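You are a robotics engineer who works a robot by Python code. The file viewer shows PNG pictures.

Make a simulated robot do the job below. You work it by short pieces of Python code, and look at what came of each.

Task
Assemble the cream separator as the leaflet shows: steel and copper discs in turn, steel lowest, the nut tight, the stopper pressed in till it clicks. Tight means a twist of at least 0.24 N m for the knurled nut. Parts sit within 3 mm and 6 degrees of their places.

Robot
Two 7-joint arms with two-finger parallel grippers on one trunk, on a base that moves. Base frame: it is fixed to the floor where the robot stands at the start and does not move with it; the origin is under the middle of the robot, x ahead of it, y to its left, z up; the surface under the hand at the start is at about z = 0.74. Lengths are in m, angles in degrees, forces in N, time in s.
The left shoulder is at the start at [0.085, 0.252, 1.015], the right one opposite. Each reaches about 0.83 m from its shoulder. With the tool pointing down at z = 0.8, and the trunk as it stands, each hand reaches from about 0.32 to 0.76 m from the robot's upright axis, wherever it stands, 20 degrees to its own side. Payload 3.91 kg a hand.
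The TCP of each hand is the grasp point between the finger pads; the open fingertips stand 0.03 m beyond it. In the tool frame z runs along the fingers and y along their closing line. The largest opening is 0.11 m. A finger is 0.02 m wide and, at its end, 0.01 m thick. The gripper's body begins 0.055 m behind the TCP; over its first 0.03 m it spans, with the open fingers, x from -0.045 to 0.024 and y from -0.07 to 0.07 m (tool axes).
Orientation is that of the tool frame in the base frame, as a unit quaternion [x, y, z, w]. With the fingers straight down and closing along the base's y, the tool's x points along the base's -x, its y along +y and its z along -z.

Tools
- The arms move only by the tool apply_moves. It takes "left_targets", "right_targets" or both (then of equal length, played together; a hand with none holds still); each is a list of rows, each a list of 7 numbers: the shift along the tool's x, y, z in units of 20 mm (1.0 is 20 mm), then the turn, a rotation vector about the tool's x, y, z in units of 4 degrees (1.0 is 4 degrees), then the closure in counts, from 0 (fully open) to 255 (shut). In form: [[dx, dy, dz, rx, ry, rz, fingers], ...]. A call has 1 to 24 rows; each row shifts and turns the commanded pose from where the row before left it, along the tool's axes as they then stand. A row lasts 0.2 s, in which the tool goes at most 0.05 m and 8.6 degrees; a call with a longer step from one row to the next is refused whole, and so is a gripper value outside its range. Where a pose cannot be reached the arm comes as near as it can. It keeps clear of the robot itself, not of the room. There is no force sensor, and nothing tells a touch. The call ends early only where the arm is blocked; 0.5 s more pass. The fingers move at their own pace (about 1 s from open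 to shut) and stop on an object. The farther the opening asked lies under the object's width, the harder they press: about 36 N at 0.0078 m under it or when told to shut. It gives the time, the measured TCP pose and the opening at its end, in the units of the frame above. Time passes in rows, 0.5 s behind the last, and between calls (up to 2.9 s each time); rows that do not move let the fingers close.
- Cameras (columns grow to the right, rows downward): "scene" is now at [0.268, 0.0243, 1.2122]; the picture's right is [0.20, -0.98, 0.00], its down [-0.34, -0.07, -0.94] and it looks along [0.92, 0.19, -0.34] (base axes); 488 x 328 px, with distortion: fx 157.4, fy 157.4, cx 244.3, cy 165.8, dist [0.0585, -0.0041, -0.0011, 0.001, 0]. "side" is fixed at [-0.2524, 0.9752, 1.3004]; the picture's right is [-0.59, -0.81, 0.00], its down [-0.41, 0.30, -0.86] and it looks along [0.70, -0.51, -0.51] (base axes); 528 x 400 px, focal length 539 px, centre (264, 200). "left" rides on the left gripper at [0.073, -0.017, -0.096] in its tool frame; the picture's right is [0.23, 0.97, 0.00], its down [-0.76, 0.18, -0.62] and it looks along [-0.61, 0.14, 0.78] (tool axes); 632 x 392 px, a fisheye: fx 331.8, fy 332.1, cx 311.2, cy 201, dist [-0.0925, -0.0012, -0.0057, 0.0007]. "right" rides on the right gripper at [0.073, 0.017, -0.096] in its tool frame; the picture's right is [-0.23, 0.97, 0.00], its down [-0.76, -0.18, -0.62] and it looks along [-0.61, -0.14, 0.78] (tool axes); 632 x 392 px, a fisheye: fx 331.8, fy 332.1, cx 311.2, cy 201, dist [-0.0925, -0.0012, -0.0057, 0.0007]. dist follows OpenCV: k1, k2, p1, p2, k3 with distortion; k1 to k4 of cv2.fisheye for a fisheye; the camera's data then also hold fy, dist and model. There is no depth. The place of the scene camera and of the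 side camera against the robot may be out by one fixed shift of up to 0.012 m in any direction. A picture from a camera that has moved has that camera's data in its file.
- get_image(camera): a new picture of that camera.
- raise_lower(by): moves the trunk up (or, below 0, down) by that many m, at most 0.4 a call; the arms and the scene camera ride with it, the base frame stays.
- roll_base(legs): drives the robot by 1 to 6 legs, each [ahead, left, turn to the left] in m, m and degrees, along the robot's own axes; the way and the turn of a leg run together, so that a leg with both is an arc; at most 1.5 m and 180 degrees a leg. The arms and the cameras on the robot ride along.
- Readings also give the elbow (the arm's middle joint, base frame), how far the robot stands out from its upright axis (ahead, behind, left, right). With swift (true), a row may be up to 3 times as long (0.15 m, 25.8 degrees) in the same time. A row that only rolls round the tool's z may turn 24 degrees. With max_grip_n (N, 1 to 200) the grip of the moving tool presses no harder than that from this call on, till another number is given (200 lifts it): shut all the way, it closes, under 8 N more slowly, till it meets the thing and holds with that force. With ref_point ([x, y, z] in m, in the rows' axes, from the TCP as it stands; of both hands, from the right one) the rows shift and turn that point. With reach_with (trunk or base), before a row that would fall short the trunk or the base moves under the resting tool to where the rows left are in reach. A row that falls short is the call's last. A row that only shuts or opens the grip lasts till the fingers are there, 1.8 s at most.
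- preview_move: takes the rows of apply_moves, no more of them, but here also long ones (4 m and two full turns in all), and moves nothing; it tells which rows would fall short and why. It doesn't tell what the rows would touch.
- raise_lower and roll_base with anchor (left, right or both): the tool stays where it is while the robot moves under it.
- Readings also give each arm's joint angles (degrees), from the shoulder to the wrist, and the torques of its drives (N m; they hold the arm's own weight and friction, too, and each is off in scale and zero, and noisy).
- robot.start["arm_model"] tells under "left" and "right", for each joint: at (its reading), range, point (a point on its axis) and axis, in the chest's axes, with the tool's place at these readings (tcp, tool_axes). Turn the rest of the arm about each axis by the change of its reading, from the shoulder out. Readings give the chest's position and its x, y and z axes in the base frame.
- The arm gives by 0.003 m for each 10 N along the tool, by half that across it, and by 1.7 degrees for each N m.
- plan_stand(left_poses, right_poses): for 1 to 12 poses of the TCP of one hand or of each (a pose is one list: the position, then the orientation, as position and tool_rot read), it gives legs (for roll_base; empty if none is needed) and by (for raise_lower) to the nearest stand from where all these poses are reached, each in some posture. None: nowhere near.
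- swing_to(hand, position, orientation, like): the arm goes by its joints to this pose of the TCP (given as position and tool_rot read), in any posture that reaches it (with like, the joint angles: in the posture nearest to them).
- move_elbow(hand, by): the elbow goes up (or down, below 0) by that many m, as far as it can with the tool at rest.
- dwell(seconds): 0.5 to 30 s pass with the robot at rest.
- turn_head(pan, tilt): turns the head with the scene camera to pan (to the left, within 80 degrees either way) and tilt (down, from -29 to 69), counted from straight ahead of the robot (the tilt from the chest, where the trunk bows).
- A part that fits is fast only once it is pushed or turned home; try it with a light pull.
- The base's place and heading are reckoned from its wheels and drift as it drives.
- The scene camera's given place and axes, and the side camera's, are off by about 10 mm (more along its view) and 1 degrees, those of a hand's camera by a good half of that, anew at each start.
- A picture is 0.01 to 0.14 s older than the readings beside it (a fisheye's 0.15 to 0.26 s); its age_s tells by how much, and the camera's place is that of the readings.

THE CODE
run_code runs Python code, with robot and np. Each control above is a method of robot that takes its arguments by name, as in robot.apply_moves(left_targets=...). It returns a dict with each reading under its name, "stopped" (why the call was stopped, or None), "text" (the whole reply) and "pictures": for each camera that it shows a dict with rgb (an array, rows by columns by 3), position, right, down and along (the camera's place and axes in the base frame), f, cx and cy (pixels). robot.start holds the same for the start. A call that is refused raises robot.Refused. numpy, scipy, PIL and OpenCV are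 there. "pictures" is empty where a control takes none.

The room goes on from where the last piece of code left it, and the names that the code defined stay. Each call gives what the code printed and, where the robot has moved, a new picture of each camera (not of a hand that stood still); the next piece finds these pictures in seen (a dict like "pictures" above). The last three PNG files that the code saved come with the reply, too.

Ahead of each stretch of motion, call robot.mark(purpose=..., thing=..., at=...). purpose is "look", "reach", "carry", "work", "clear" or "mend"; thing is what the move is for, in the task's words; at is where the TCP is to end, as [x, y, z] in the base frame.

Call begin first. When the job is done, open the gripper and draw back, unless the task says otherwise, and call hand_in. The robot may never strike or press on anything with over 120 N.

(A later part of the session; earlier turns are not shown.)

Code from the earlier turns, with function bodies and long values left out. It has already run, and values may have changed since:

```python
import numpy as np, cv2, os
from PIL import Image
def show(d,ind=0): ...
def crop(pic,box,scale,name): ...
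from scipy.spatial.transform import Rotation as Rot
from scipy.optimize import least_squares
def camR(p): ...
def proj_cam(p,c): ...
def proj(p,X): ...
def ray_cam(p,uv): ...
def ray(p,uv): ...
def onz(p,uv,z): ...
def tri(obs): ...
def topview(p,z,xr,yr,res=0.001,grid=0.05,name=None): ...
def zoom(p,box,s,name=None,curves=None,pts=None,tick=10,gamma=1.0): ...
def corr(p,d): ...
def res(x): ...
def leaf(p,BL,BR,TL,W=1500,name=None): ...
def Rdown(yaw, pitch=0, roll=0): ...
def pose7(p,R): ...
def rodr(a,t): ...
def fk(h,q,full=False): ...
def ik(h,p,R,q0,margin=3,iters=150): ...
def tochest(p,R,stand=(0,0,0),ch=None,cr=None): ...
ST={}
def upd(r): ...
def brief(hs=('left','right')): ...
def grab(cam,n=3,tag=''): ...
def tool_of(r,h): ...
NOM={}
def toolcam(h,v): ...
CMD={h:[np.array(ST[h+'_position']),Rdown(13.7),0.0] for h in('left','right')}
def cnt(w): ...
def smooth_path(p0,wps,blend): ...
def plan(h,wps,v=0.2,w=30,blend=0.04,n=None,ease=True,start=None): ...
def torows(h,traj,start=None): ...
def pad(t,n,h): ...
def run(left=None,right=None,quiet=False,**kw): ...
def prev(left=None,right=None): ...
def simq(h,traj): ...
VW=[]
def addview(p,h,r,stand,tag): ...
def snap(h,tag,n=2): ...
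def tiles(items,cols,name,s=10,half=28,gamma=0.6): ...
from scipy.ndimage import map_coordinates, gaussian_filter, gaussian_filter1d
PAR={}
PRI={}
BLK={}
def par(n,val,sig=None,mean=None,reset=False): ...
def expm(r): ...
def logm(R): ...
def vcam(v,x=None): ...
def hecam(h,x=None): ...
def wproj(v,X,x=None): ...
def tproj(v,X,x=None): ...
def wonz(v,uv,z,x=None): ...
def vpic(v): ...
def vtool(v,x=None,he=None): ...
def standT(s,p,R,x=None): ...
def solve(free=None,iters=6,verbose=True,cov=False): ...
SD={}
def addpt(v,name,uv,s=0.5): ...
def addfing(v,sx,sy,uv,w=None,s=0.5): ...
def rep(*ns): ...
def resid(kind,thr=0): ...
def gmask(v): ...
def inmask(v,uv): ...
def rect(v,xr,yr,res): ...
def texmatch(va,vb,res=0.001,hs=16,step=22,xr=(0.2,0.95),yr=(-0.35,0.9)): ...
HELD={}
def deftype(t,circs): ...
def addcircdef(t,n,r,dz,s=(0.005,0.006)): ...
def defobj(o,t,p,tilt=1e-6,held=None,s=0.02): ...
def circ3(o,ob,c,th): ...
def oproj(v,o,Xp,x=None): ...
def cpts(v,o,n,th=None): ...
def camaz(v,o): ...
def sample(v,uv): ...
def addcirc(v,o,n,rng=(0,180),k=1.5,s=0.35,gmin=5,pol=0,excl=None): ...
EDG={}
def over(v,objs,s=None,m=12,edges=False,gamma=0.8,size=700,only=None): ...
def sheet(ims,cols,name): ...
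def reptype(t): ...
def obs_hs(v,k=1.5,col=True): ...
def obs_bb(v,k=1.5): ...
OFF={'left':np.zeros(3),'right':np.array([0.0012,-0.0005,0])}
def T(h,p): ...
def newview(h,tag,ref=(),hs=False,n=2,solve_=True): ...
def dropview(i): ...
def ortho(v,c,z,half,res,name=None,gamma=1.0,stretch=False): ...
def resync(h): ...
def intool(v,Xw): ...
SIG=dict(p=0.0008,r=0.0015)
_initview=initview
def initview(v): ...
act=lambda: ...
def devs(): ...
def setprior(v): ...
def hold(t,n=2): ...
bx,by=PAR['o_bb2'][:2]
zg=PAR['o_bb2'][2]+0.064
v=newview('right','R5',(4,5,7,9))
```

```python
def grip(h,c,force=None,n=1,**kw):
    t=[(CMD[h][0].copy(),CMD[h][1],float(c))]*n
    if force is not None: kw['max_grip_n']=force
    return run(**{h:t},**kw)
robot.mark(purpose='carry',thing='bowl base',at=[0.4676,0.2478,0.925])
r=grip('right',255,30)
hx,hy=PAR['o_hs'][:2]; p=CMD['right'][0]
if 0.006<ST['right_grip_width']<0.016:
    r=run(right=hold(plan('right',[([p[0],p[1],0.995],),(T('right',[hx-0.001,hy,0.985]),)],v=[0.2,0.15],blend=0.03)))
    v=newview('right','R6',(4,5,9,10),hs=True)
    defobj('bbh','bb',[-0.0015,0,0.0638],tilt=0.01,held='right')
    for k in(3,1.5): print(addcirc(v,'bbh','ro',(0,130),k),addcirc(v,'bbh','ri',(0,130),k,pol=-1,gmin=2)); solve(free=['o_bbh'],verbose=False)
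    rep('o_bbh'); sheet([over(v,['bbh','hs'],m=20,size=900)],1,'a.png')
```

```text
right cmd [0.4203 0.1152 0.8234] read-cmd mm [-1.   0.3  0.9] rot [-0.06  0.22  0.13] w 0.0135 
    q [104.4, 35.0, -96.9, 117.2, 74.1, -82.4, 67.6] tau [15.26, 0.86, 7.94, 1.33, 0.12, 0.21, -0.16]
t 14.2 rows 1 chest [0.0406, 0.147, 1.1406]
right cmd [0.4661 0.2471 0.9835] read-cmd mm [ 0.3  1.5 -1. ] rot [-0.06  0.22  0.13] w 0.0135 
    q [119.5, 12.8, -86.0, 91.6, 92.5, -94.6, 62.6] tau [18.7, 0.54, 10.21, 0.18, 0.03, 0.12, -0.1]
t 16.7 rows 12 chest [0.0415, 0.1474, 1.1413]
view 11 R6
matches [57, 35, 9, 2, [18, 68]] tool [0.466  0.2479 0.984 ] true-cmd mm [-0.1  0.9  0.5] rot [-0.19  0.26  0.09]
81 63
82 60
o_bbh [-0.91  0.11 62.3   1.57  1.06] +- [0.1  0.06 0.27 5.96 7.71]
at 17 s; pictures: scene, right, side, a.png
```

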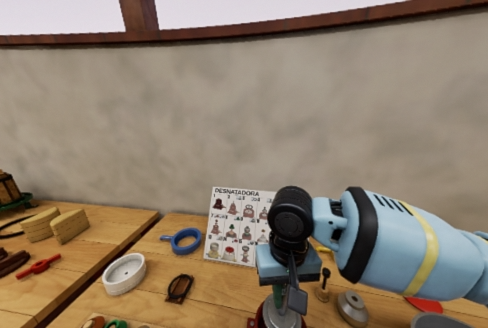

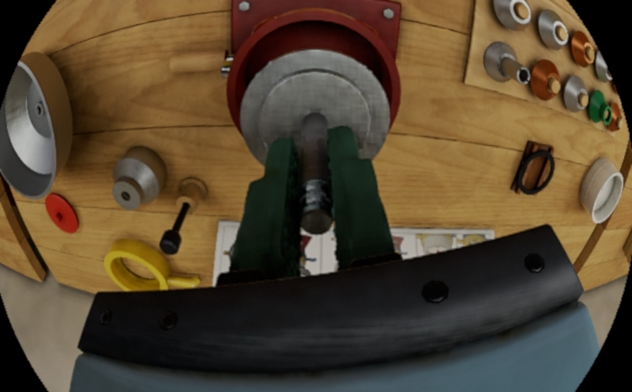

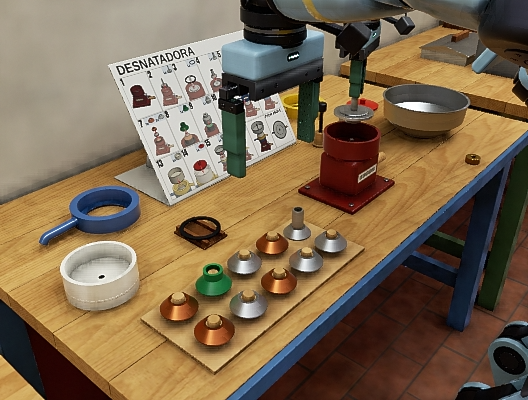

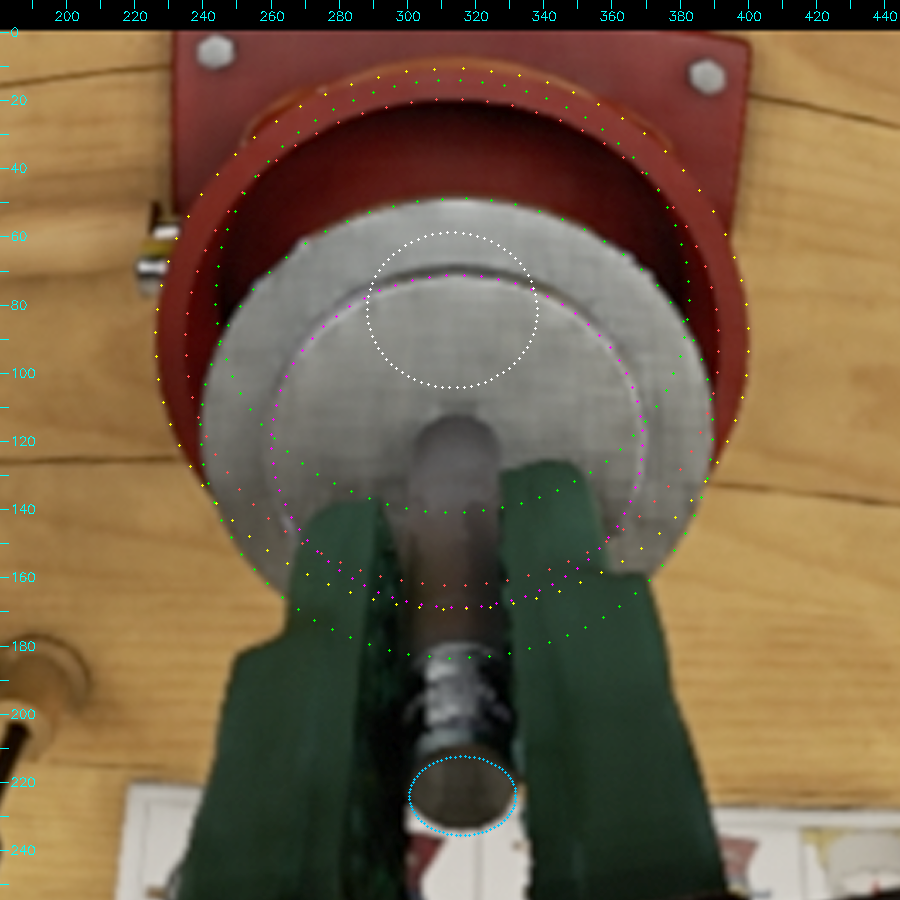

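```python
def heldw(v,o,dz=0.0):
    ob=PAR['o_'+o]; p,R=vtool(v); q=ob[:3]+expm([ob[3],ob[4],0])@np.array([0,0,-dz]); return p+R@q
def heldaxis(v,o):
    ob=PAR['o_'+o]; return vtool(v)[1]@expm([ob[3],ob[4],0])@np.array([0,0,-1.])
v=VW[11]
addpt(v,'p_boltFR',(243.6,5.6)); addpt(v,'p_boltFL',(387.8,12.6)); addfing(v,1,-1,(291,137.3),0.0135); addfing(v,1,1,(327,128.3),0.0135)
def excl_held(v,o,n,grow=3):
    poly=cpts(v,o,n).astype(np.float32)
    return lambda q: np.array([cv2.pointPolygonTest(poly,(float(a),float(b)),True)>-grow for a,b in q])
def obs_hs(v,k=1.5,col=False,excl=None):
    n=[addcirc(v,'hs','ro',(60,180),k,pol=(0.3,1,0.3),excl=excl,gmin=8),addcirc(v,'hs','ri',(0,180),k,pol=(1,0.1,0.05),gmin=3,excl=excl)]
    if col: n.append(addcirc(v,'hs','col',(0,180),k,pol=(0,-1,-1)))
    return n
print(obs_hs(v,1.3,excl=excl_held(v,'bbh','ro')))
PRI['o_bbh']=(np.array([0,0,0.0638,0,0]),np.array([0.01,0.01,0.0004,0.005,0.005]))
solve(); rep('he_right','o_hs','o_bbh','p_spindle','zt'); reptype('hs'); reptype('bb'); devs()
hb=PAR['zt'][0]-PAR['o_bb2'][2]; hub=heldw(v,'bbh',hb); print(hb,hub,heldaxis(v,'bbh'))
robot.mark(purpose='work',thing='bowl base on the spindle',at=[0.467,0.247,0.925])
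tgt=np.r_[PAR['o_hs'][:2],PAR['p_spindle'][2]-0.006]; d=tgt-hub; print('move',d)
p=CMD['right'][0]+d
r=run(right=hold(plan('right',[(p+[0,0,0.012],),(p,)],v=[0.08,0.02],blend=0.004)),max_grip_n=14)
v=newview('right','R7',(4,5,11))
def heldfit_bb(v,name):
    defobj(name,'bb',PAR['o_bbh'][:3],tilt=0.005,held='right',s=0.003)
    for k in(3,1.5): addcirc(v,name,'ro',(0,130),k,pol=(0,-1,-1)),addcirc(v,name,'ri',(0,130),k,pol=-1,gmin=2); solve(free=['o_'+name],verbose=False)
    for k in(3,1.3): obs_hs(v,k,excl=excl_held(v,name,'ro')); solve(free=['v%d'%v['id']],verbose=False)
    print('tool',vtool(v)[0],'true-cmd',(vtool(v)[0]-v['cmd'])*1000,'held',PAR['o_'+name]*1000,'hub-hs',(heldw(v,name,hb)-PAR['o_hs'][:3])*1000)
heldfit_bb(v,'bbh2'); sheet([over(v,['bbh2','hs'],m=20,size=900,only=('ro','ri','top'))],1,'a.png')
```

```text
[34, 63]
cost 669.0 it 5 N 209 step 1.5e-05
he_right [-4.05 -1.49  2.    2.86  7.4   2.56] +- [0.27 0.16 0.55 0.75 0.91 1.2 ]
o_hs [467.65 247.97 874.21  -0.     0.  ] +- [0.51 0.4  0.63 0.   0.  ]
o_bbh [-0.86  0.13 63.71  0.42  0.9 ] +- [0.3  0.11 0.39 4.15 4.65]
p_spindle [467.59 247.78 856.86] +- [0.84 0.64 1.14]
zt [739.47] +- [0.65]
c_hs_ro [57.79 -0.  ] +- [0.13 0.  ]
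c_hs_ri [51.58  0.45] +- [0.1  0.21]
c_hs_col [ 18.2  -29.33] +- [0.1  0.33]
c_hs_fl [ 52.5 -35. ] +- [4.99 5.99]
c_bb_ro [39.7  0. ] +- [0.08 0.  ]
c_bb_ri [28.35  1.67] +- [0.06 0.2 ]
c_bb_top [ 5. 79.] +- [4.99 5.99]
0 L0 [0.3054 0.4641 1.074 ] true-read mm [ 0.1 -0.3 -0.7] deg [-0.04 -0.04 -0.02] sd [0.6 0.6 0.7 0.7 0.8 1.2]
1 R0 [0.3664 0.0203 1.1429] true-read mm [-0.1  0.4 -0. ] deg [-0.04 -0.1   0.03] sd [0.6 0.6 0.8 0.8 0.9 1.3]
3 L1 [0.185  0.6566 1.0731] true-read mm [0.5 0.4 0. ] deg [0.01 0.05 0.05] sd [0.7 0.8 0.9 1.2 1.2 1.2]
4 R1 [0.3476 0.2399 1.1414] true-read mm [ 0.2 -0.  -0.8] deg [0.04 0.03 0.02] sd [0.5 0.5 0.7 0.6 0.8 1.2]
5 R2 [0.4254 0.0865 0.9869] true-read mm [-0.8  2.   3.1] deg [ 0.01  0.07 -0.2 ] sd [0.5 0.5 0.7 0.6 0.7 1.2]
7 R3b [0.4628 0.0502 0.8663] true-read mm [-0.5 -0.3  1.1] deg [-0.1   0.02 -0.02] sd [0.5 0.5 0.6 0.7 0.9 1.2]
8 R4 [0.4263 0.11   0.8862] true-read mm [ 4.8 -6.6 -1.4] deg [0.07 0.01 0.01] sd [0.5 0.4 0.6 0.6 0.8 1.2]
9 R4f [0.4218 0.1169 0.8863] true-read mm [ 0.1  0.6 -1. ] deg [ 0.06 -0.01 -0.01] sd [0.5 0.4 0.6 0.6 0.7 1.2]
10 R5 [0.4195 0.1161 0.8244] true-read mm [-0.   0.   0.2] deg [0.02 0.03 0.03] sd [0.5 0.4 0.6 0.6 1.4 1.2]
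11 R6 [0.4661 0.2481 0.9839] true-read mm [-0.2 -0.9  1.2] deg [-0.07  0.02  0.01] sd [0.5 0.4 0.6 0.6 0.9 1.2]
-0.019912502173569435 [0.4664 0.2484 0.9003] [0.005  0.0039 1.    ]
move [ 0.0013 -0.0004 -0.0495]
right cmd [0.4674 0.2467 0.934 ] read-cmd mm [-0.4  1.6 -1.8] rot [-0.06  0.22  0.13] w 0.0136 
    q [115.5, 13.1, -89.5, 92.0, 88.5, -90.3, 62.5] tau [19.18, 0.73, 10.42, -0.04, -0.01, 0.06, -0.07]
t 18.6 rows 9 chest [0.0414, 0.1475, 1.1415]
view 12 R7
matches [38, 26, 126] tool [0.467  0.2478 0.9333] true-cmd mm [-0.3  1.2 -0.8] rot [-0.14  0.16  0.08]
tool [0.467  0.2478 0.9332] true-cmd [-0.3172  1.1173 -0.84  ] held [-0.6809  0.1675 63.2256 -0.1788  0.0525] hub-hs [ -0.3253   0.0925 -24.1475]
at 19 s; pictures: scene, right, side, a.png
```

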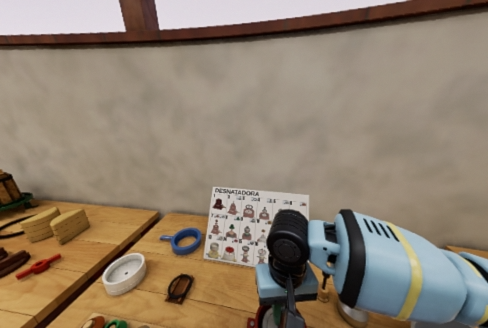

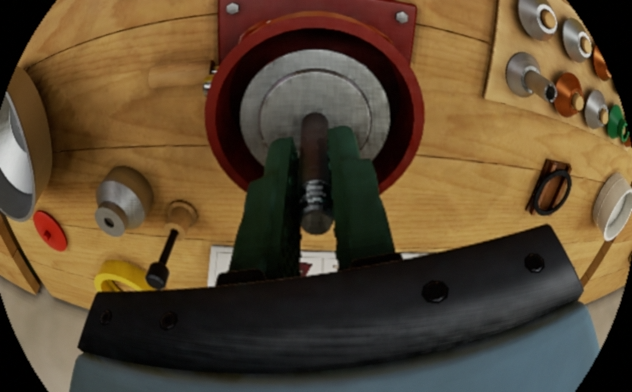

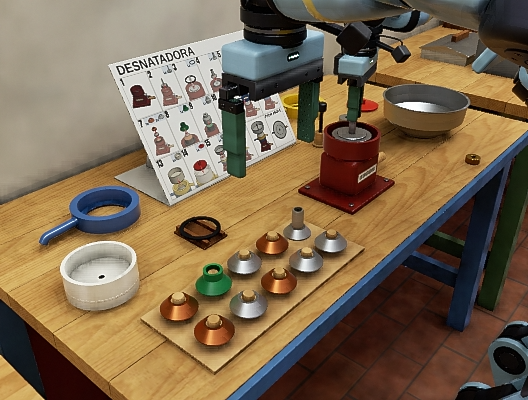

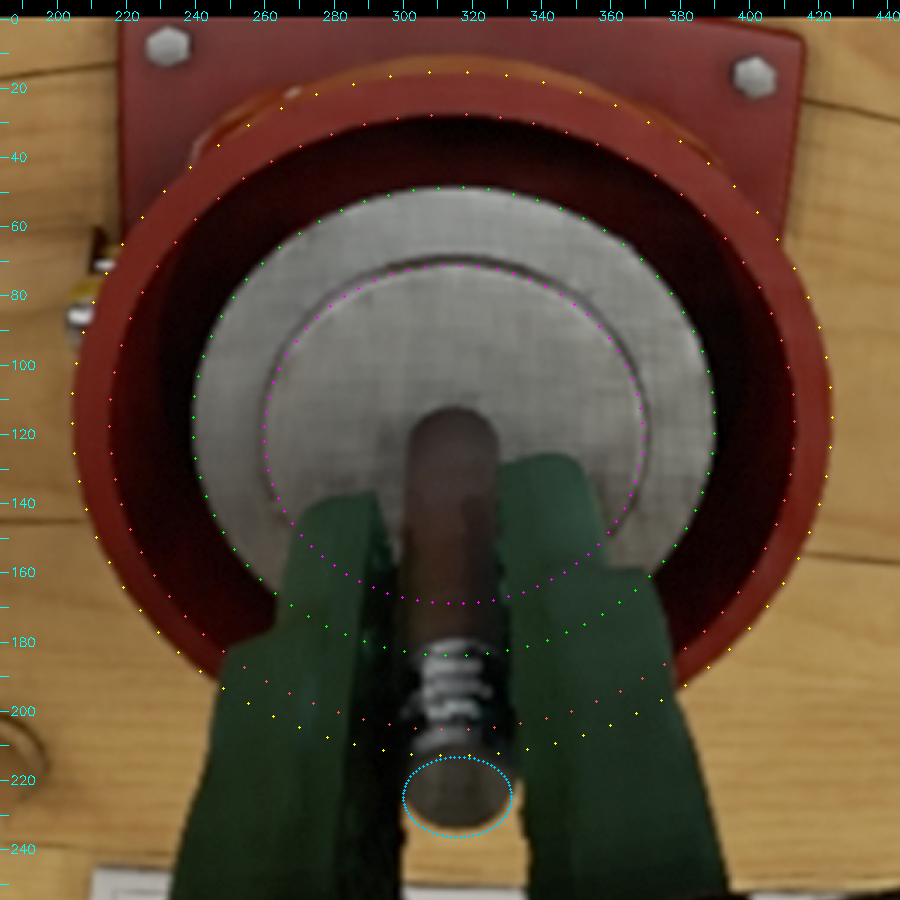

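```python
p=CMD['right'][0]+[0.0003,0,-0.0072]
r=run(right=hold(plan('right',[(p,)],v=0.015)))
v=newview('right','R8',(4,11,12))
heldfit_bb(v,'bbh3'); sheet([over(v,['bbh3','hs'],m=20,size=700,only=('ro','ri','top'))],1,'a.png')
```

```text
right cmd [0.4677 0.2467 0.9268] read-cmd mm [-0.8  1.7  3.4] rot [ 0.   -0.    0.02] w 0.0136 
    q [115.2, 13.1, -89.6, 92.0, 88.1, -90.0, 62.5] tau [16.23, 0.1, 6.9, -0.07, -0.05, 0.33, -0.1]
t 19.9 rows 6 chest [0.0406, 0.1476, 1.1417]
view 13 R8
matches [34, 121, 127] tool [0.4671 0.2477 0.9302] true-cmd mm [-0.6  1.   3.3] rot [-0.03  0.03  0.06]
tool [0.4671 0.2477 0.9301] true-cmd [-0.5972  1.0086  3.258 ] held [-0.5693  0.1273 63.3269  1.2457  1.7941] hub-hs [ -0.1953   0.0158 -27.349 ]
at 20 s; pictures: scene, right, side, a.png
```

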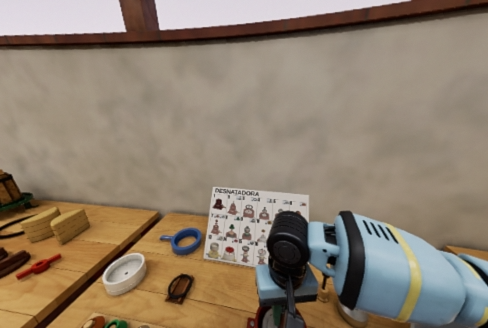

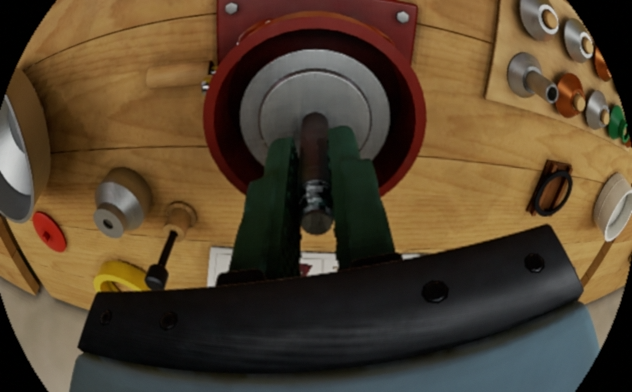

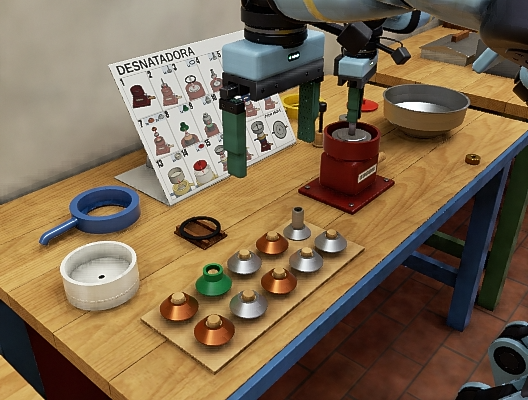

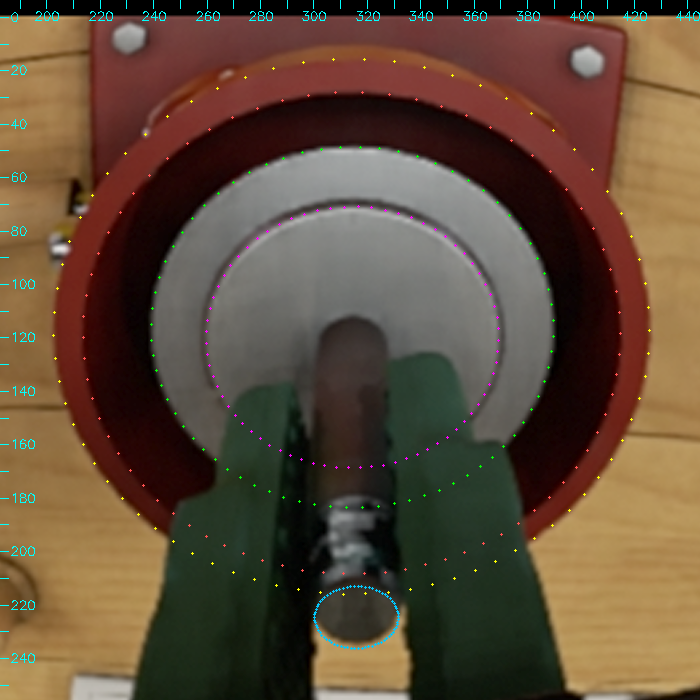

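```python
PRI['o_bbh']=(np.array([0,0,0.0638,0,0]),np.array([0.01,0.01,0.01,0.005,0.005]))
solve(); rep('he_right','zt','o_hs','o_bb2','fing'); print('hub vs collar mm',((vtool(VW[13])[0][2]-(vtool(VW[10])[0][2]-PAR['zt'][0]))-(PAR['o_hs'][2]+PAR['c_hs_col'][1]))*1000)
def fakeview(h,p,R,w):
    v=dict(VW[4] if h=='right' else VW[3]); v.pop('mask',None); v.pop('f32',None); v['w']=w; hp,hR=hecam(h)
    v['Rc0']=hR@R.as_matrix().T; v['id']=999; PAR['v999']=np.r_[np.asarray(p)+R.apply(hp),0,0,0]; return v
for p,yw,w in(([0.54,0.03,0.97],30,0.06),([0.56,0.03,0.97],20,0.06),([0.56,0.03,0.95],13,0.06),([0.54,0.03,0.99],45,0.06),([0.58,0.04,0.95],30,0.06)):
    f=fakeview('right',p,Rdown(yw),w); q=wproj(f,np.array([[0.4676,0.248,z] for z in(0.865,0.90,0.945)])); print(p,yw,q.ravel().round(),inmask(f,q))
f=fakeview('left',[0.50,0.60,0.98],Rdown(13.6,8),0.1); q=wproj(f,np.array([[0.711,0.576,0.895],[0.49,0.60,0.76]])); print(q,inmask(f,q))
PAR.pop('v999')
ch=np.array(ST['chest position']); cr=np.array(ST['chest axes']).T
q0=np.radians(ST['left_joint angles']); pl=np.array([0.50,0.60,0.98]); Rl=Rdown(13.6,8)
for seed in([110,45,-70,90,85,-90,35],[100,55,-60,90,85,-90,35]):
    q1,e=ik('left',cr.T@(pl-ch),cr.T@Rl.as_matrix(),np.radians(seed)); print(np.degrees(q1).round(),e)
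    for s_ in np.linspace(0,1,7):
        p,Rt,ps_,_=fk('left',q0+s_*(q1-q0),True); print('  ',ch+cr@p,(cr@Rt)[:,2],ch+cr@ps_[3])
```

```text
cost 967.1 it 4 N 231 step 8e-06
he_right [-4.   -1.47  1.24  2.91  7.14  2.65] +- [0.27 0.16 1.32 0.67 0.82 1.18]
zt [740.33] +- [1.34]
o_hs [467.74 248.05 875.1   -0.     0.  ] +- [0.45 0.35 1.33 0.   0.  ]
o_bb2 [421.   116.23 760.21   0.    -0.  ] +- [0.45 0.37 1.35 0.   0.  ]
fing [ 9.65 29.14  0.94] +- [0.08 1.36 0.13]
hub vs collar mm 0.38768472132788556
[0.54, 0.03, 0.97] 30 [572. 119. 593. 139. 620. 170.] [ True  True False]
[0.56, 0.03, 0.97] 20 [580.  60. 603.  76. 633. 102.] [False False False]
[0.56, 0.03, 0.95] 13 [589.  38. 613.  53. 644.  81.] [False False False]
[0.54, 0.03, 0.99] 45 [542. 162. 559. 183. 581. 215.] [ True  True  True]
[0.58, 0.04, 0.95] 30 [593.  89. 616. 108. 644. 139.] [False False False]
[[190.8015 264.3426]
 [317.0524  23.2189]] [ True  True]
[111.  48. -74.  84.  80. -94.  34.] 0.00010351694783502155
   [0.1841 0.6563 1.0738] [ 0.0023  0.0009 -1.    ] [-0.1243  0.6768  1.2672]
   [0.2177 0.6827 1.0466] [ 0.0934 -0.0837 -0.9921] [-0.1073  0.705   1.206 ]
   [0.2628 0.6938 1.0154] [ 0.1429 -0.1469 -0.9787] [-0.0693  0.7232  1.1534]
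   [0.3182 0.6882 0.9877] [ 0.1563 -0.1785 -0.9714] [-0.0147  0.7301  1.1151]
   [0.3796 0.6677 0.9701] [ 0.1465 -0.1657 -0.9752] [0.0501 0.7247 1.0953]
   [0.4416 0.6365 0.9667] [ 0.1324 -0.0968 -0.9864] [0.1179 0.7064 1.0951]
   [0.4999 0.6    0.98  ] [ 0.1352  0.033  -0.9902] [0.1816 0.6754 1.1135]
[106.  47. -66.  84.  76. -98.  33.] 0.00010505485851190813
   [0.1841 0.6563 1.0738] [ 0.0023  0.0009 -1.    ] [-0.1243  0.6768  1.2672]
   [0.2185 0.6839 1.0488] [ 0.0907 -0.068  -0.9935] [-0.1056  0.7056  1.2062]
   [0.2634 0.697  1.0193] [ 0.1401 -0.1202 -0.9828] [-0.0672  0.7237  1.1528]
   [0.3182 0.6934 0.9924] [ 0.1561 -0.1468 -0.9767] [-0.0129  0.73    1.1123]
   [0.3792 0.6739 0.9743] [ 0.1495 -0.1365 -0.9793] [0.0515 0.7236 1.0886]
   [0.4414 0.6414 0.9694] [ 0.1363 -0.0785 -0.9875] [0.1196 0.7041 1.0832]
   [0.4999 0.6    0.98  ] [ 0.1355  0.0329 -0.9902] [0.1845 0.6717 1.0954]
at 20 s; pictures: none, as the robot has not moved
```

```python
robot.mark(purpose='clear',thing='bowl base',at=[0.54,0.03,0.99])
p=CMD['right'][0].copy()
t=[(p+[0,0,0.003],CMD['right'][1],cnt(0.06))]*3
t+=plan('right',[([p[0],p[1],1.015],),([0.54,0.03,0.99],Rdown(45))],v=0.2,blend=0.03,start=t[-1])
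r=run(right=t)
robot.mark(purpose='reach',thing='rubber ring',at=[0.49,0.60,0.79])
Rl=Rdown(13.6,8)
r=upd(robot.swing_to(hand='left',position=[0.50,0.60,0.98],orientation=[float(a) for a in Rl.as_quat()],like=[111,48,-74,84,80,-94,34])); brief(('left',))
CMD['left']=[np.array([0.50,0.60,0.98]),Rl,0.0]
r=upd(robot.dwell(seconds=0.5))
v=newview('left','L2',(0,3,4),n=4); vr=newview('right','R9',(4,5,11),hs=True)
leaf(vpic(v),PAR['p_lfBL'],PAR['p_lfBR'],PAR['p_lfTL'],name='a.png')
```

```text
right cmd [0.54 0.03 0.99] read-cmd mm [-2.   1.4 -0.3] rot [ 0.12  0.3  -0.08] w 0.0604 
    q [119.1, 46.6, -84.3, 104.3, 93.2, -96.5, 26.7] tau [16.76, 0.03, 9.06, -0.45, 0.04, -0.08, -0.09]
t 22.8 rows 12 chest [0.0421, 0.1468, 1.141]
left [0.5007, 0.6001, 0.9809] [-0.118, 0.991, 0.009, 0.067] w 0.1101 
   q [108.6, 47.6, -70.3, 84.2, 78.1, -96.1, 34.0] tau [18.11, 1.45, 8.43, 1.44, 0.04, 0.15, -0.01]
t 26.1 stopped None chest [0.042, 0.1468, 1.1412] [0.864, 0.21, -0.4577] base [-0.0038, 0.1391, 13.8]
view 14 L2
matches [57, 19, 30] tool [0.5003 0.5999 0.9799] true-cmd mm [ 0.3 -0.1 -0.1] rot [-0.01  0.08 -0.04]
view 15 R9
matches [37, 47, 46, [55, 79]] tool [0.539  0.0317 0.9901] true-cmd mm [-1.   1.7  0.1] rot [ 0.07  0.2  -0.12]
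at 27 s; pictures: scene, right, left, side, a.png
```

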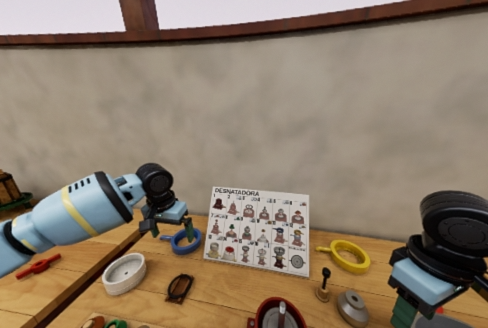

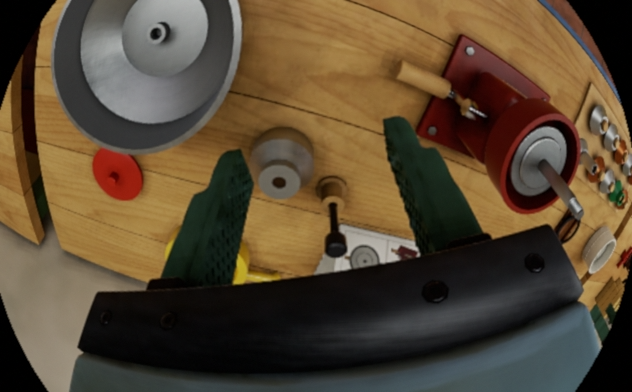

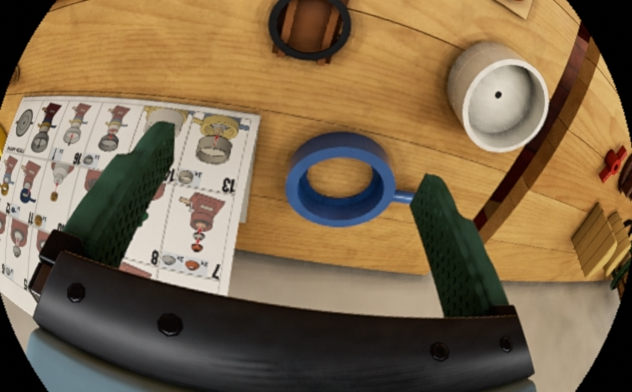

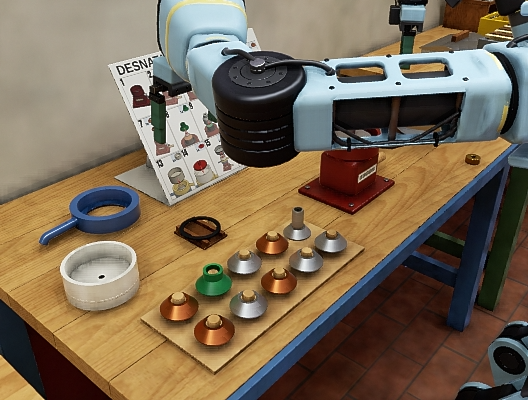

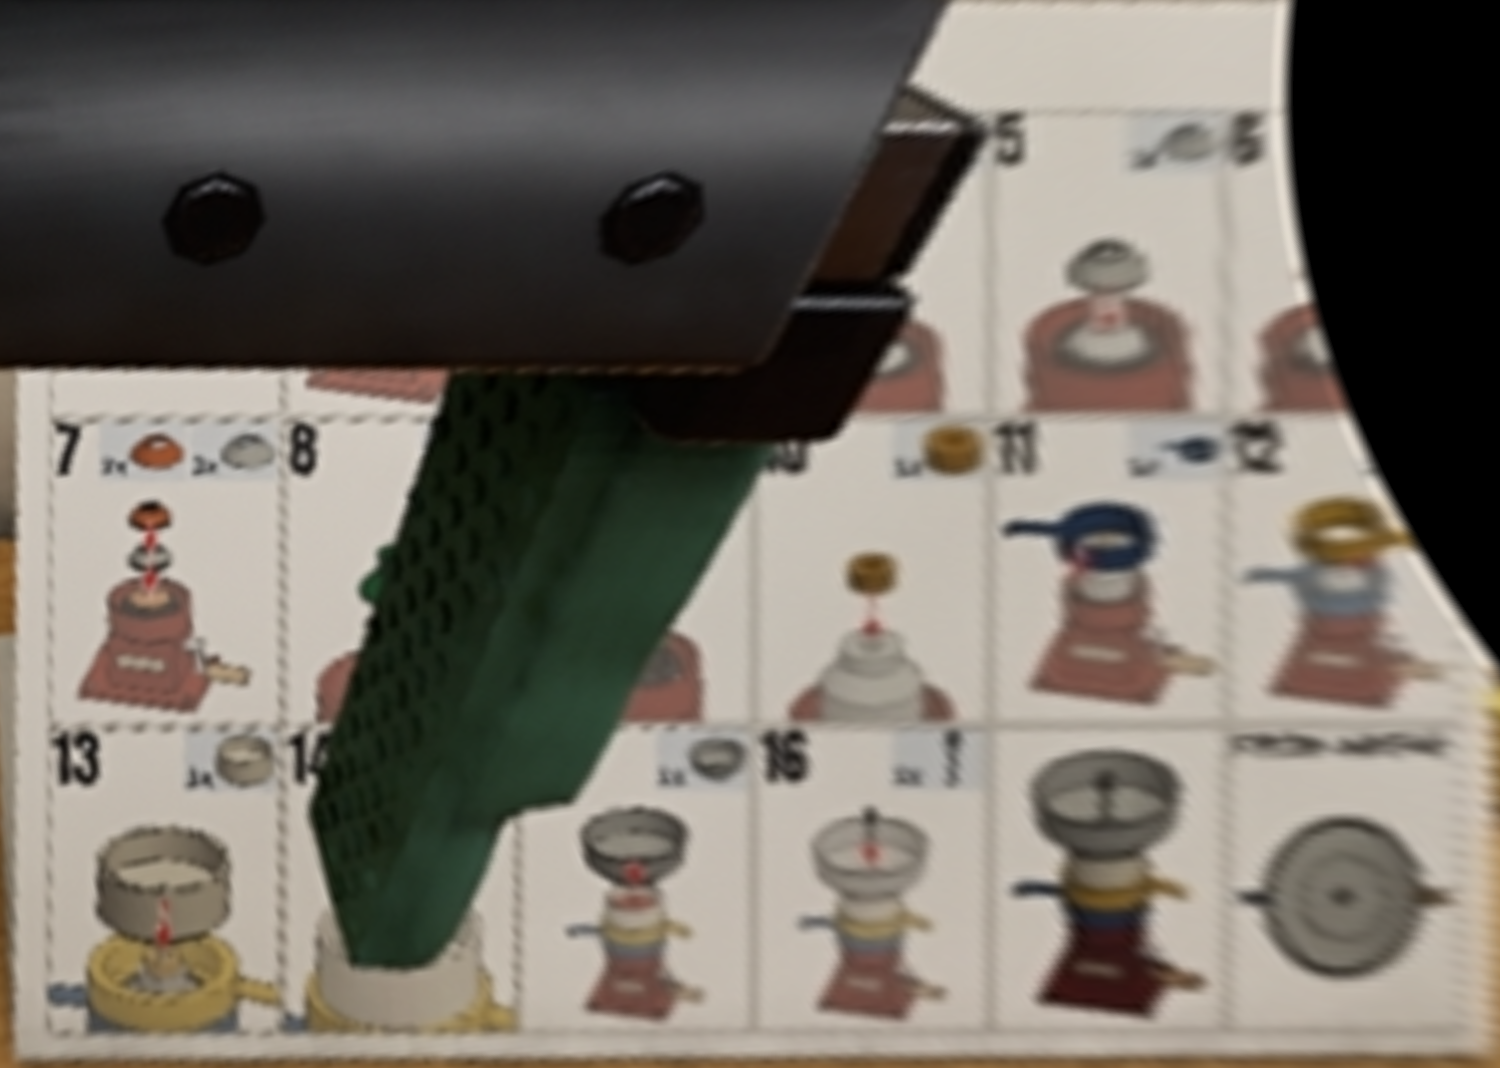

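```python
v=VW[14]; g=grab('left',8)
BL,BR,TL=PAR['p_lfBL'],PAR['p_lfBR'],PAR['p_lfTL']
def leafpatch(v,rgb,box,s):
    x0,y0,x1,y1=box; xs,ys=np.meshgrid(np.arange(x0,x1,1/s),np.arange(y0,y1,1/s)); a=-0.01+1.02*xs/1499; b=1.01-1.02*ys/1067
    uv=wproj(v,BL+a[...,None]*(BR-BL)+b[...,None]*(TL-BL)).astype(np.float32)
    return cv2.remap(rgb,uv[...,0],uv[...,1],cv2.INTER_LANCZOS4)
Image.fromarray(np.vstack([leafpatch(v,g['rgb'],(40,410,340,490),5),leafpatch(v,g['rgb'],(40,720,340,800),5)])).save('a.png')
a=g['rgb'][250:282,150:226][::-1,::-1]; Image.fromarray(cv2.resize(a,None,fx=20,fy=20,interpolation=cv2.INTER_NEAREST)).save('b.png')
import glob; print(glob.glob('/usr/share/fonts/**/*.ttf',recursive=True)[:20]); import PIL; print(PIL.__version__)
```

```text
[]
12.3.0
at 27 s; pictures: a.png, b.png
```

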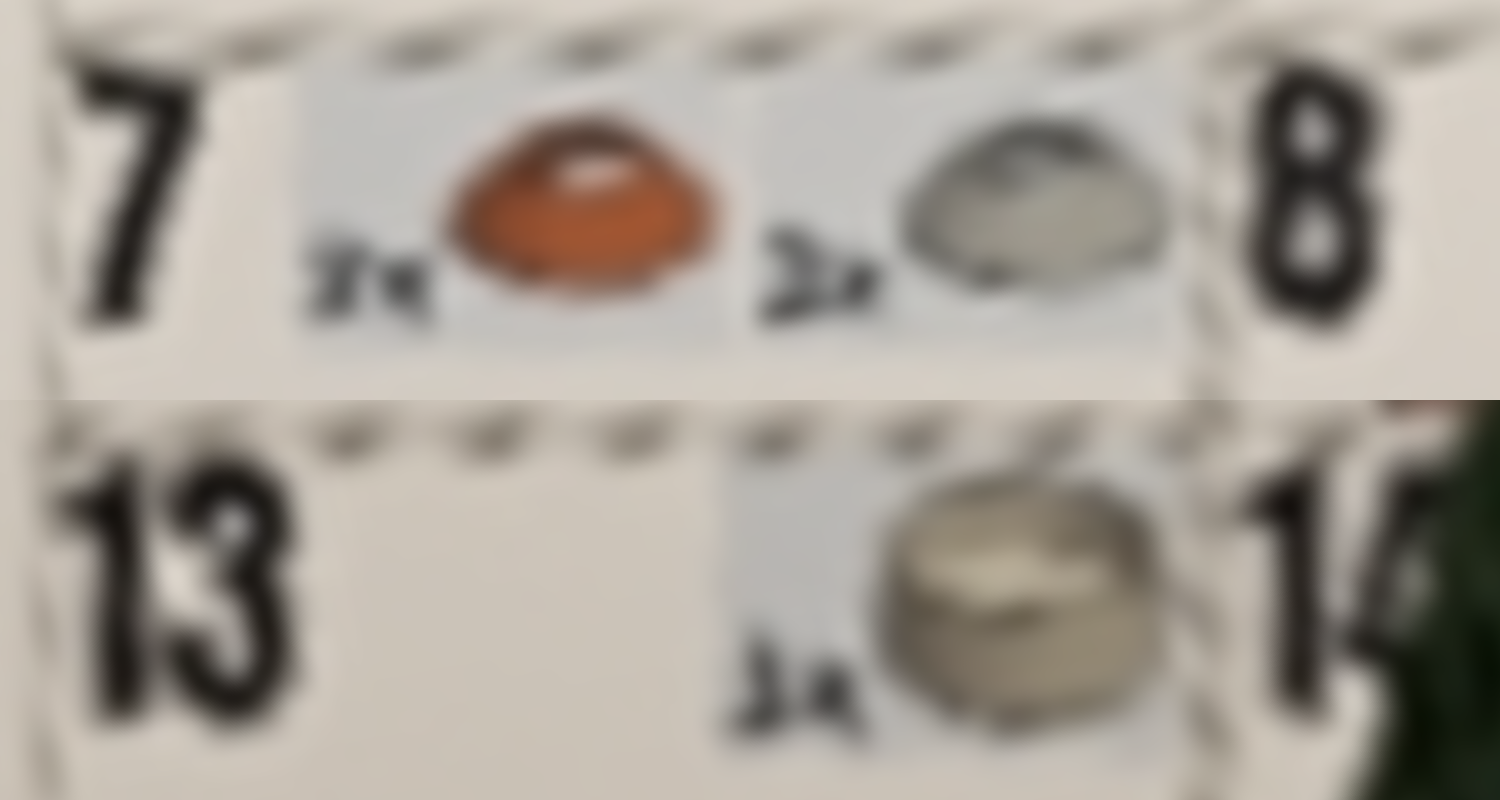

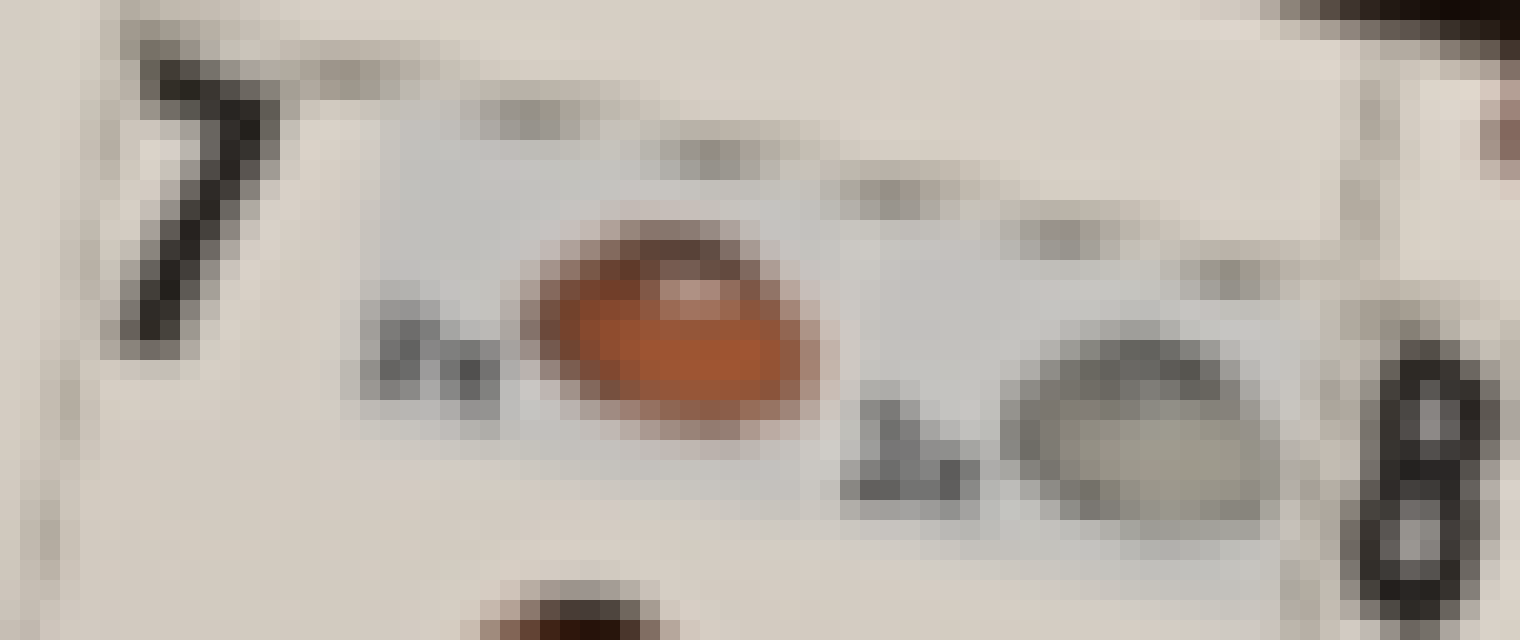

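```python
def glyph(d,S=200):
    im=np.zeros((int(1.6*S),int(2.4*S)),np.uint8); o=np.array([0.3,1.3]); f=lambda P_:np.round((o+np.array(P_)*[1,-1])*S).astype(np.int32); th=int(0.125*S)
    G={'1':[[(0.17,0.86),(0.46,0.95),(0.46,0.06)],[(0.2,0.06),(0.72,0.06)]],
       '2':[[(0.13,0.87),(0.28,0.94),(0.42,0.96),(0.57,0.91),(0.65,0.8),(0.64,0.66),(0.55,0.52),(0.15,0.07),(0.71,0.06)]],
       '3':[[(0.16,0.91),(0.3,0.95),(0.44,0.96),(0.59,0.91),(0.67,0.79),(0.63,0.63),(0.49,0.54),(0.32,0.53)],[(0.46,0.53),(0.62,0.46),(0.69,0.31),(0.65,0.15),(0.53,0.06),(0.38,0.04),(0.24,0.06),(0.13,0.11)]]}
    for s_ in G[d]+[[(0.98,0.72),(1.57,0.03)],[(1.57,0.72),(0.98,0.03)]]: cv2.polylines(im,[f(s_)],False,255,th)
    return im/255.
def toleaf(v,uv):
    o,R=vcam(v); d=ray_cam(v,uv)@R; n=np.cross(BR-BL,TL-BL); Xp=o+d*(((BL-o)@n)/(d@n))[...,None]
    ab=(Xp-BL)@np.linalg.pinv(np.array([BR-BL,TL-BL])); return np.stack([(ab[...,0]+0.01)/1.02*1499,(1.01-ab[...,1])/1.02*1067],-1)
def fitglyph(v,rgb,c,d):
    a=-0.01+1.02*c[0]/1499; b=1.01-1.02*c[1]/1067; q=np.round(wproj(v,BL+a*(BR-BL)+b*(TL-BL))).astype(int)
    uu,vv=np.meshgrid(np.arange(q[0]-8,q[0]+9),np.arange(q[1]-8,q[1]+9)); Lc=toleaf(v,np.stack([uu,vv],-1).astype(float)); I=rgb[vv,uu].mean(-1)
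    m=(Lc[...,0]>c[0]-15)&(Lc[...,0]<c[0]+13)&(abs(Lc[...,1]-c[1])<14); Gm=glyph(d); best=None
    for sg in(25,32,40):
        Gb=gaussian_filter(Gm,sg)
        def f(x):
            t=map_coordinates(Gb,[((Lc[m][:,1]-c[1]-x[1])/x[3]+0.8)*200,((Lc[m][:,0]-c[0]-x[0])/x[2]+1.15)*200],order=1)
            A=np.stack([np.ones_like(t),t],1); return A@np.linalg.lstsq(A,I[m],rcond=None)[0]-I[m]
        s=least_squares(f,[0,0,15.5,17.],bounds=([-5,-5,14,15],[5,5,17,19]),diff_step=None,x_scale=1)
        if best is None or s.cost<best[0]: best=(s.cost,np.sqrt(np.mean(s.fun**2)).round(2),s.x.round(1),sg)
    return best[1:]
for c in((114,465),(204,465),(198,777),(671,775),(907,773)):
    print(c,[(d,fitglyph(v,g['rgb'],c,d)) for d in'123'])
Image.fromarray(np.hstack([leafpatch(VW[0],VW[0]['rgb'],(290,600,510,730),3.4),leafpatch(VW[1],VW[1]['rgb'],(290,600,510,730),3.4)])).save('a.png')
Image.fromarray(np.hstack([leafpatch(VW[14],g['rgb'],(1000,280,1220,410),3.4),leafpatch(VW[2],VW[2]['rgb'],(290,600,510,730),3.4)])).save('b.png')
```

```text
(114, 465) [('1', (np.float64(11.24), array([ 0. , -0.2, 16.3, 15. ]), 40)), ('2', (np.float64(9.86), array([ 0.1,  0.1, 16. , 15. ]), 40)), ('3', (np.float64(9.47), array([-0.5,  0.2, 17. , 15. ]), 32))]
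(204, 465) [('1', (np.float64(11.27), array([ 0.9, -0.1, 14.9, 15. ]), 40)), ('2', (np.float64(8.37), array([ 0.9,  0.4, 14.8, 15. ]), 40)), ('3', (np.float64(8.63), array([ 0.6,  0.2, 15.6, 16. ]), 32))]
(198, 777) [('1', (np.float64(7.85), array([ 1.4,  0.1, 15.7, 15.1]), 40)), ('2', (np.float64(9.28), array([ 1.3,  0.5, 15.6, 15.1]), 40)), ('3', (np.float64(9.94), array([ 0.8,  0.5, 16.7, 16.3]), 32))]
(671, 775) [('1', (np.float64(5.82), array([-0. ,  0.9, 16.9, 15.6]), 40)), ('2', (np.float64(8.52), array([ 0.2,  1.3, 16.6, 15. ]), 40)), ('3', (np.float64(9.61), array([-0.7,  1.7, 17. , 15.1]), 32))]
(907, 773) [('1', (np.float64(6.89), array([-0. ,  2. , 15.5, 15.6]), 40)), ('2', (np.float64(7.13), array([-0. ,  2.5, 15.3, 15.2]), 40)), ('3', (np.float64(7.47), array([-0.3,  2.5, 16.3, 16.2]), 40))]
at 27 s; pictures: a.png, b.png
```

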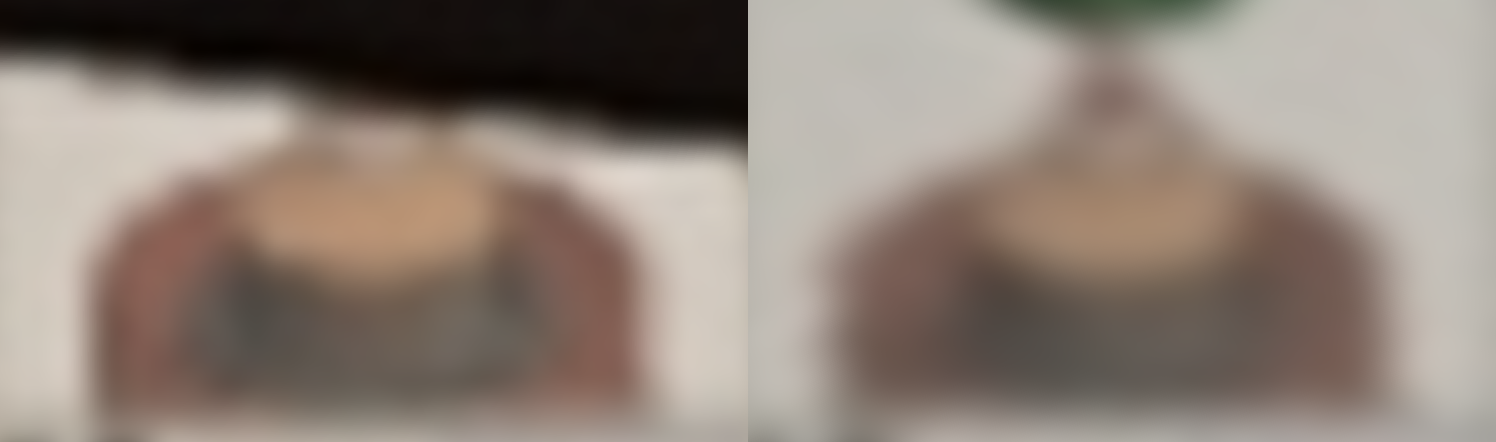

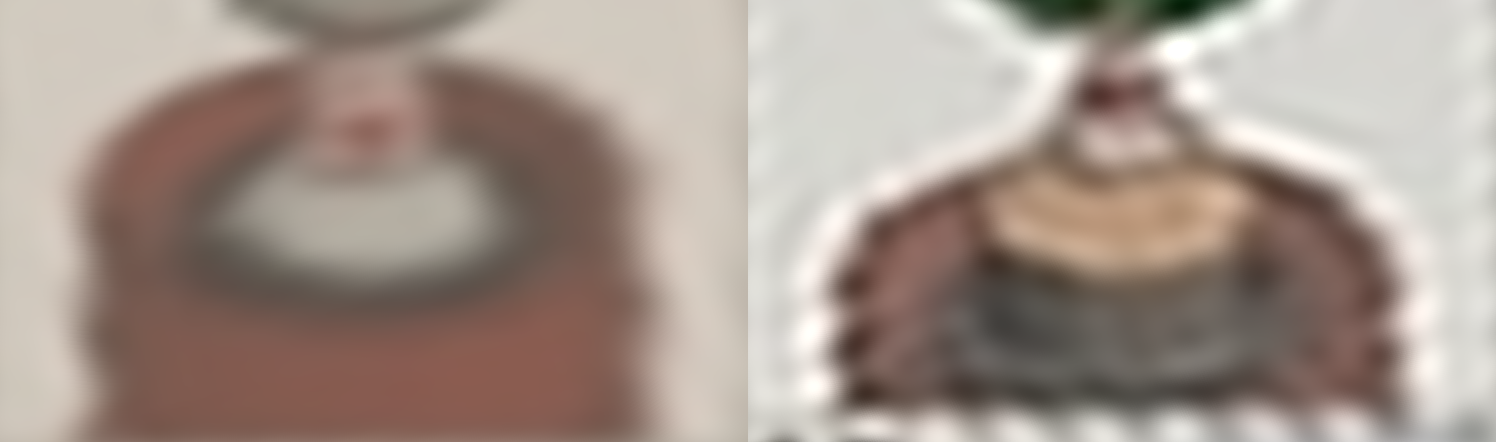

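```python
def tubepts(v,o,ob,c,tr,th,sg,x=None):
    Xc=circ3(o,ob,c,th); tg=circ3(o,ob,c,th+1e-3)-Xc; oc=(hecam(v['hand'],x) if o in HELD else vcam(v,x))[0]
    n=np.cross(tg,Xc-oc); n/=np.linalg.norm(n,axis=1,keepdims=True); n*=np.sign(np.sum(n*(Xc-ob[:3]),1))[:,None]
    return oproj(v,o,Xc+sg*tr[0]*n,x)
def findedge(v,q,nn,k,pol,gmin):
    t=np.stack([-nn[:,1],nn[:,0]],1); off=np.arange(-k-1.5,k+1.51,0.25); prof=np.mean([sample(v,q[:,None]+nn[:,None]*off[None,:,None]+t[:,None]*e) for e in(-1,0,1)],0)
    gr=gaussian_filter1d(prof,2.0,axis=1,order=1,mode='nearest')*4
    if np.ndim(pol): G=np.clip(gr@(np.array(pol)/np.linalg.norm(pol)),0,None)
    else:
        G=np.linalg.norm(gr,axis=-1)
        if pol: G=G*(np.sign(gr.sum(-1))==pol)
    pk=np.zeros_like(G,bool); pk[:,1:-1]=(G[:,1:-1]>=G[:,:-2])&(G[:,1:-1]>G[:,2:]); pk&=(abs(off)<=k)[None]
    sc=G*pk*np.exp(-0.5*(off/k)**2); j=np.clip(sc.argmax(1),1,len(off)-2); i=np.arange(len(q))
    den=G[i,j-1]-2*G[i,j]+G[i,j+1]; d=off[j]+0.25*0.5*(G[i,j-1]-G[i,j+1])/np.where(abs(den)<1e-9,-1,den)
    return q+nn*d[:,None],(sc[i,j]>0)&(G[i,j]>gmin)&inmask(v,q)
def addtube(v,o,sg,k=1.5,s=0.35,gmin=8,rng=(0,180)):
    ob,c,tr=PAR['o_'+o],PAR['c_ring_m'],PAR['tube']; N=int(np.clip(np.linalg.norm(np.diff(cpts(v,o,'m'),axis=0),axis=1).sum()/3,16,120))
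    a=np.linspace(-180,180,N,endpoint=False); a=a[(abs(a)>=rng[0])&(abs(a)<=rng[1])]; th=camaz(v,o)+np.radians(a)
    q=tubepts(v,o,ob,c,tr,th,sg); nn=q-cpts(v,o,'m',th); nn/=np.linalg.norm(nn,axis=1,keepdims=True)
    uv,ok=findedge(v,q,nn,k,1,gmin); key=('ci',v['id'],o,'t%d'%sg); BLK.pop(key,None)
    if ok.sum()<4: return 0
    uv,th,nn=uv[ok],th[ok],nn[ok]; ss=s*max(1,np.sqrt(ok.sum()/15)); EDG[key]=uv
    BLK[key]=([('he_'+v['hand']) if o in HELD else 'v%d'%v['id'],'o_'+o,'c_ring_m','tube'],lambda x,ob,c,tr:np.sum((tubepts(v,o,ob,c,tr,th,sg,x)-uv)*nn,1)/ss,0.5/ss); return int(ok.sum())
def overring(v,o,size=500,m=15,extra=[]):
    th=np.linspace(0,2*np.pi,72); cur=[tubepts(v,o,PAR['o_'+o],PAR['c_ring_m'],PAR['tube'],th,sg) for sg in(1,-1)]+list(extra); a=np.vstack(cur); c=(a.min(0)+a.max(0))/2; hf=int((a.max(0)-a.min(0)).max()/2+m)
    return cv2.resize(zoom(v,(int(c[0])-hf,int(c[1])-hf,int(c[0])+hf,int(c[1])+hf),size/(2*hf),curves=cur,gamma=0.7),(size,size))
Xr,e=tri([(vpic(VW[0]),np.array([361,183.])),(vpic(VW[3]),np.array([189,201.3])),(vpic(VW[2]),np.array([200,227.3])),(vpic(VW[14]),np.array([309.5,25.]))]); print(Xr,e)
deftype('ring',dict(m=(0.0345,0))); par('tube',0.003,0.002); defobj('ring','ring',Xr)
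for k in(2.5,1.5,1.2):
    print([[addtube(VW[i],'ring',sg,k) for sg in(1,-1)] for i in(0,3,14)]); solve(free=['o_ring','c_ring_m','tube'],verbose=False)
addpt(VW[14],'p_cuphole',(498.3,94.8))
solve(); rep('o_ring','c_ring_m','tube','he_left','zt')
sheet([overring(VW[i],'ring') for i in(0,3,14,2)]+[cv2.resize(ortho(VW[i],PAR['o_ring'],PAR['o_ring'][2],0.05,0.0002,gamma=0.7),(500,500)) for i in(0,14)],3,'a.png')
```

```text
[0.495  0.5944 0.7548] [array([-0.1,  0.6]), array([-0.1,  0.5]), array([-0.2,  0.5]), array([-0.1, -1.3])]
[[42, 35], [36, 35], [50, 31]]
[[42, 34], [36, 35], [51, 31]]
[[41, 32], [35, 35], [51, 29]]
cost 1104.4 it 5 N 251 step 1e-05
o_ring [494.79 594.19 756.35  -0.    -0.  ] +- [0.57 0.54 1.36 0.   0.  ]
c_ring_m [34.34  0.  ] +- [0.08 0.  ]
tube [4.21] +- [0.05]
he_left [-0.17  4.28  6.38 -3.7   8.52 -3.6 ] +- [0.29 0.24 1.3  1.08 1.21 1.21]
zt [740.44] +- [1.32]
at 27 s; pictures: a.png
```

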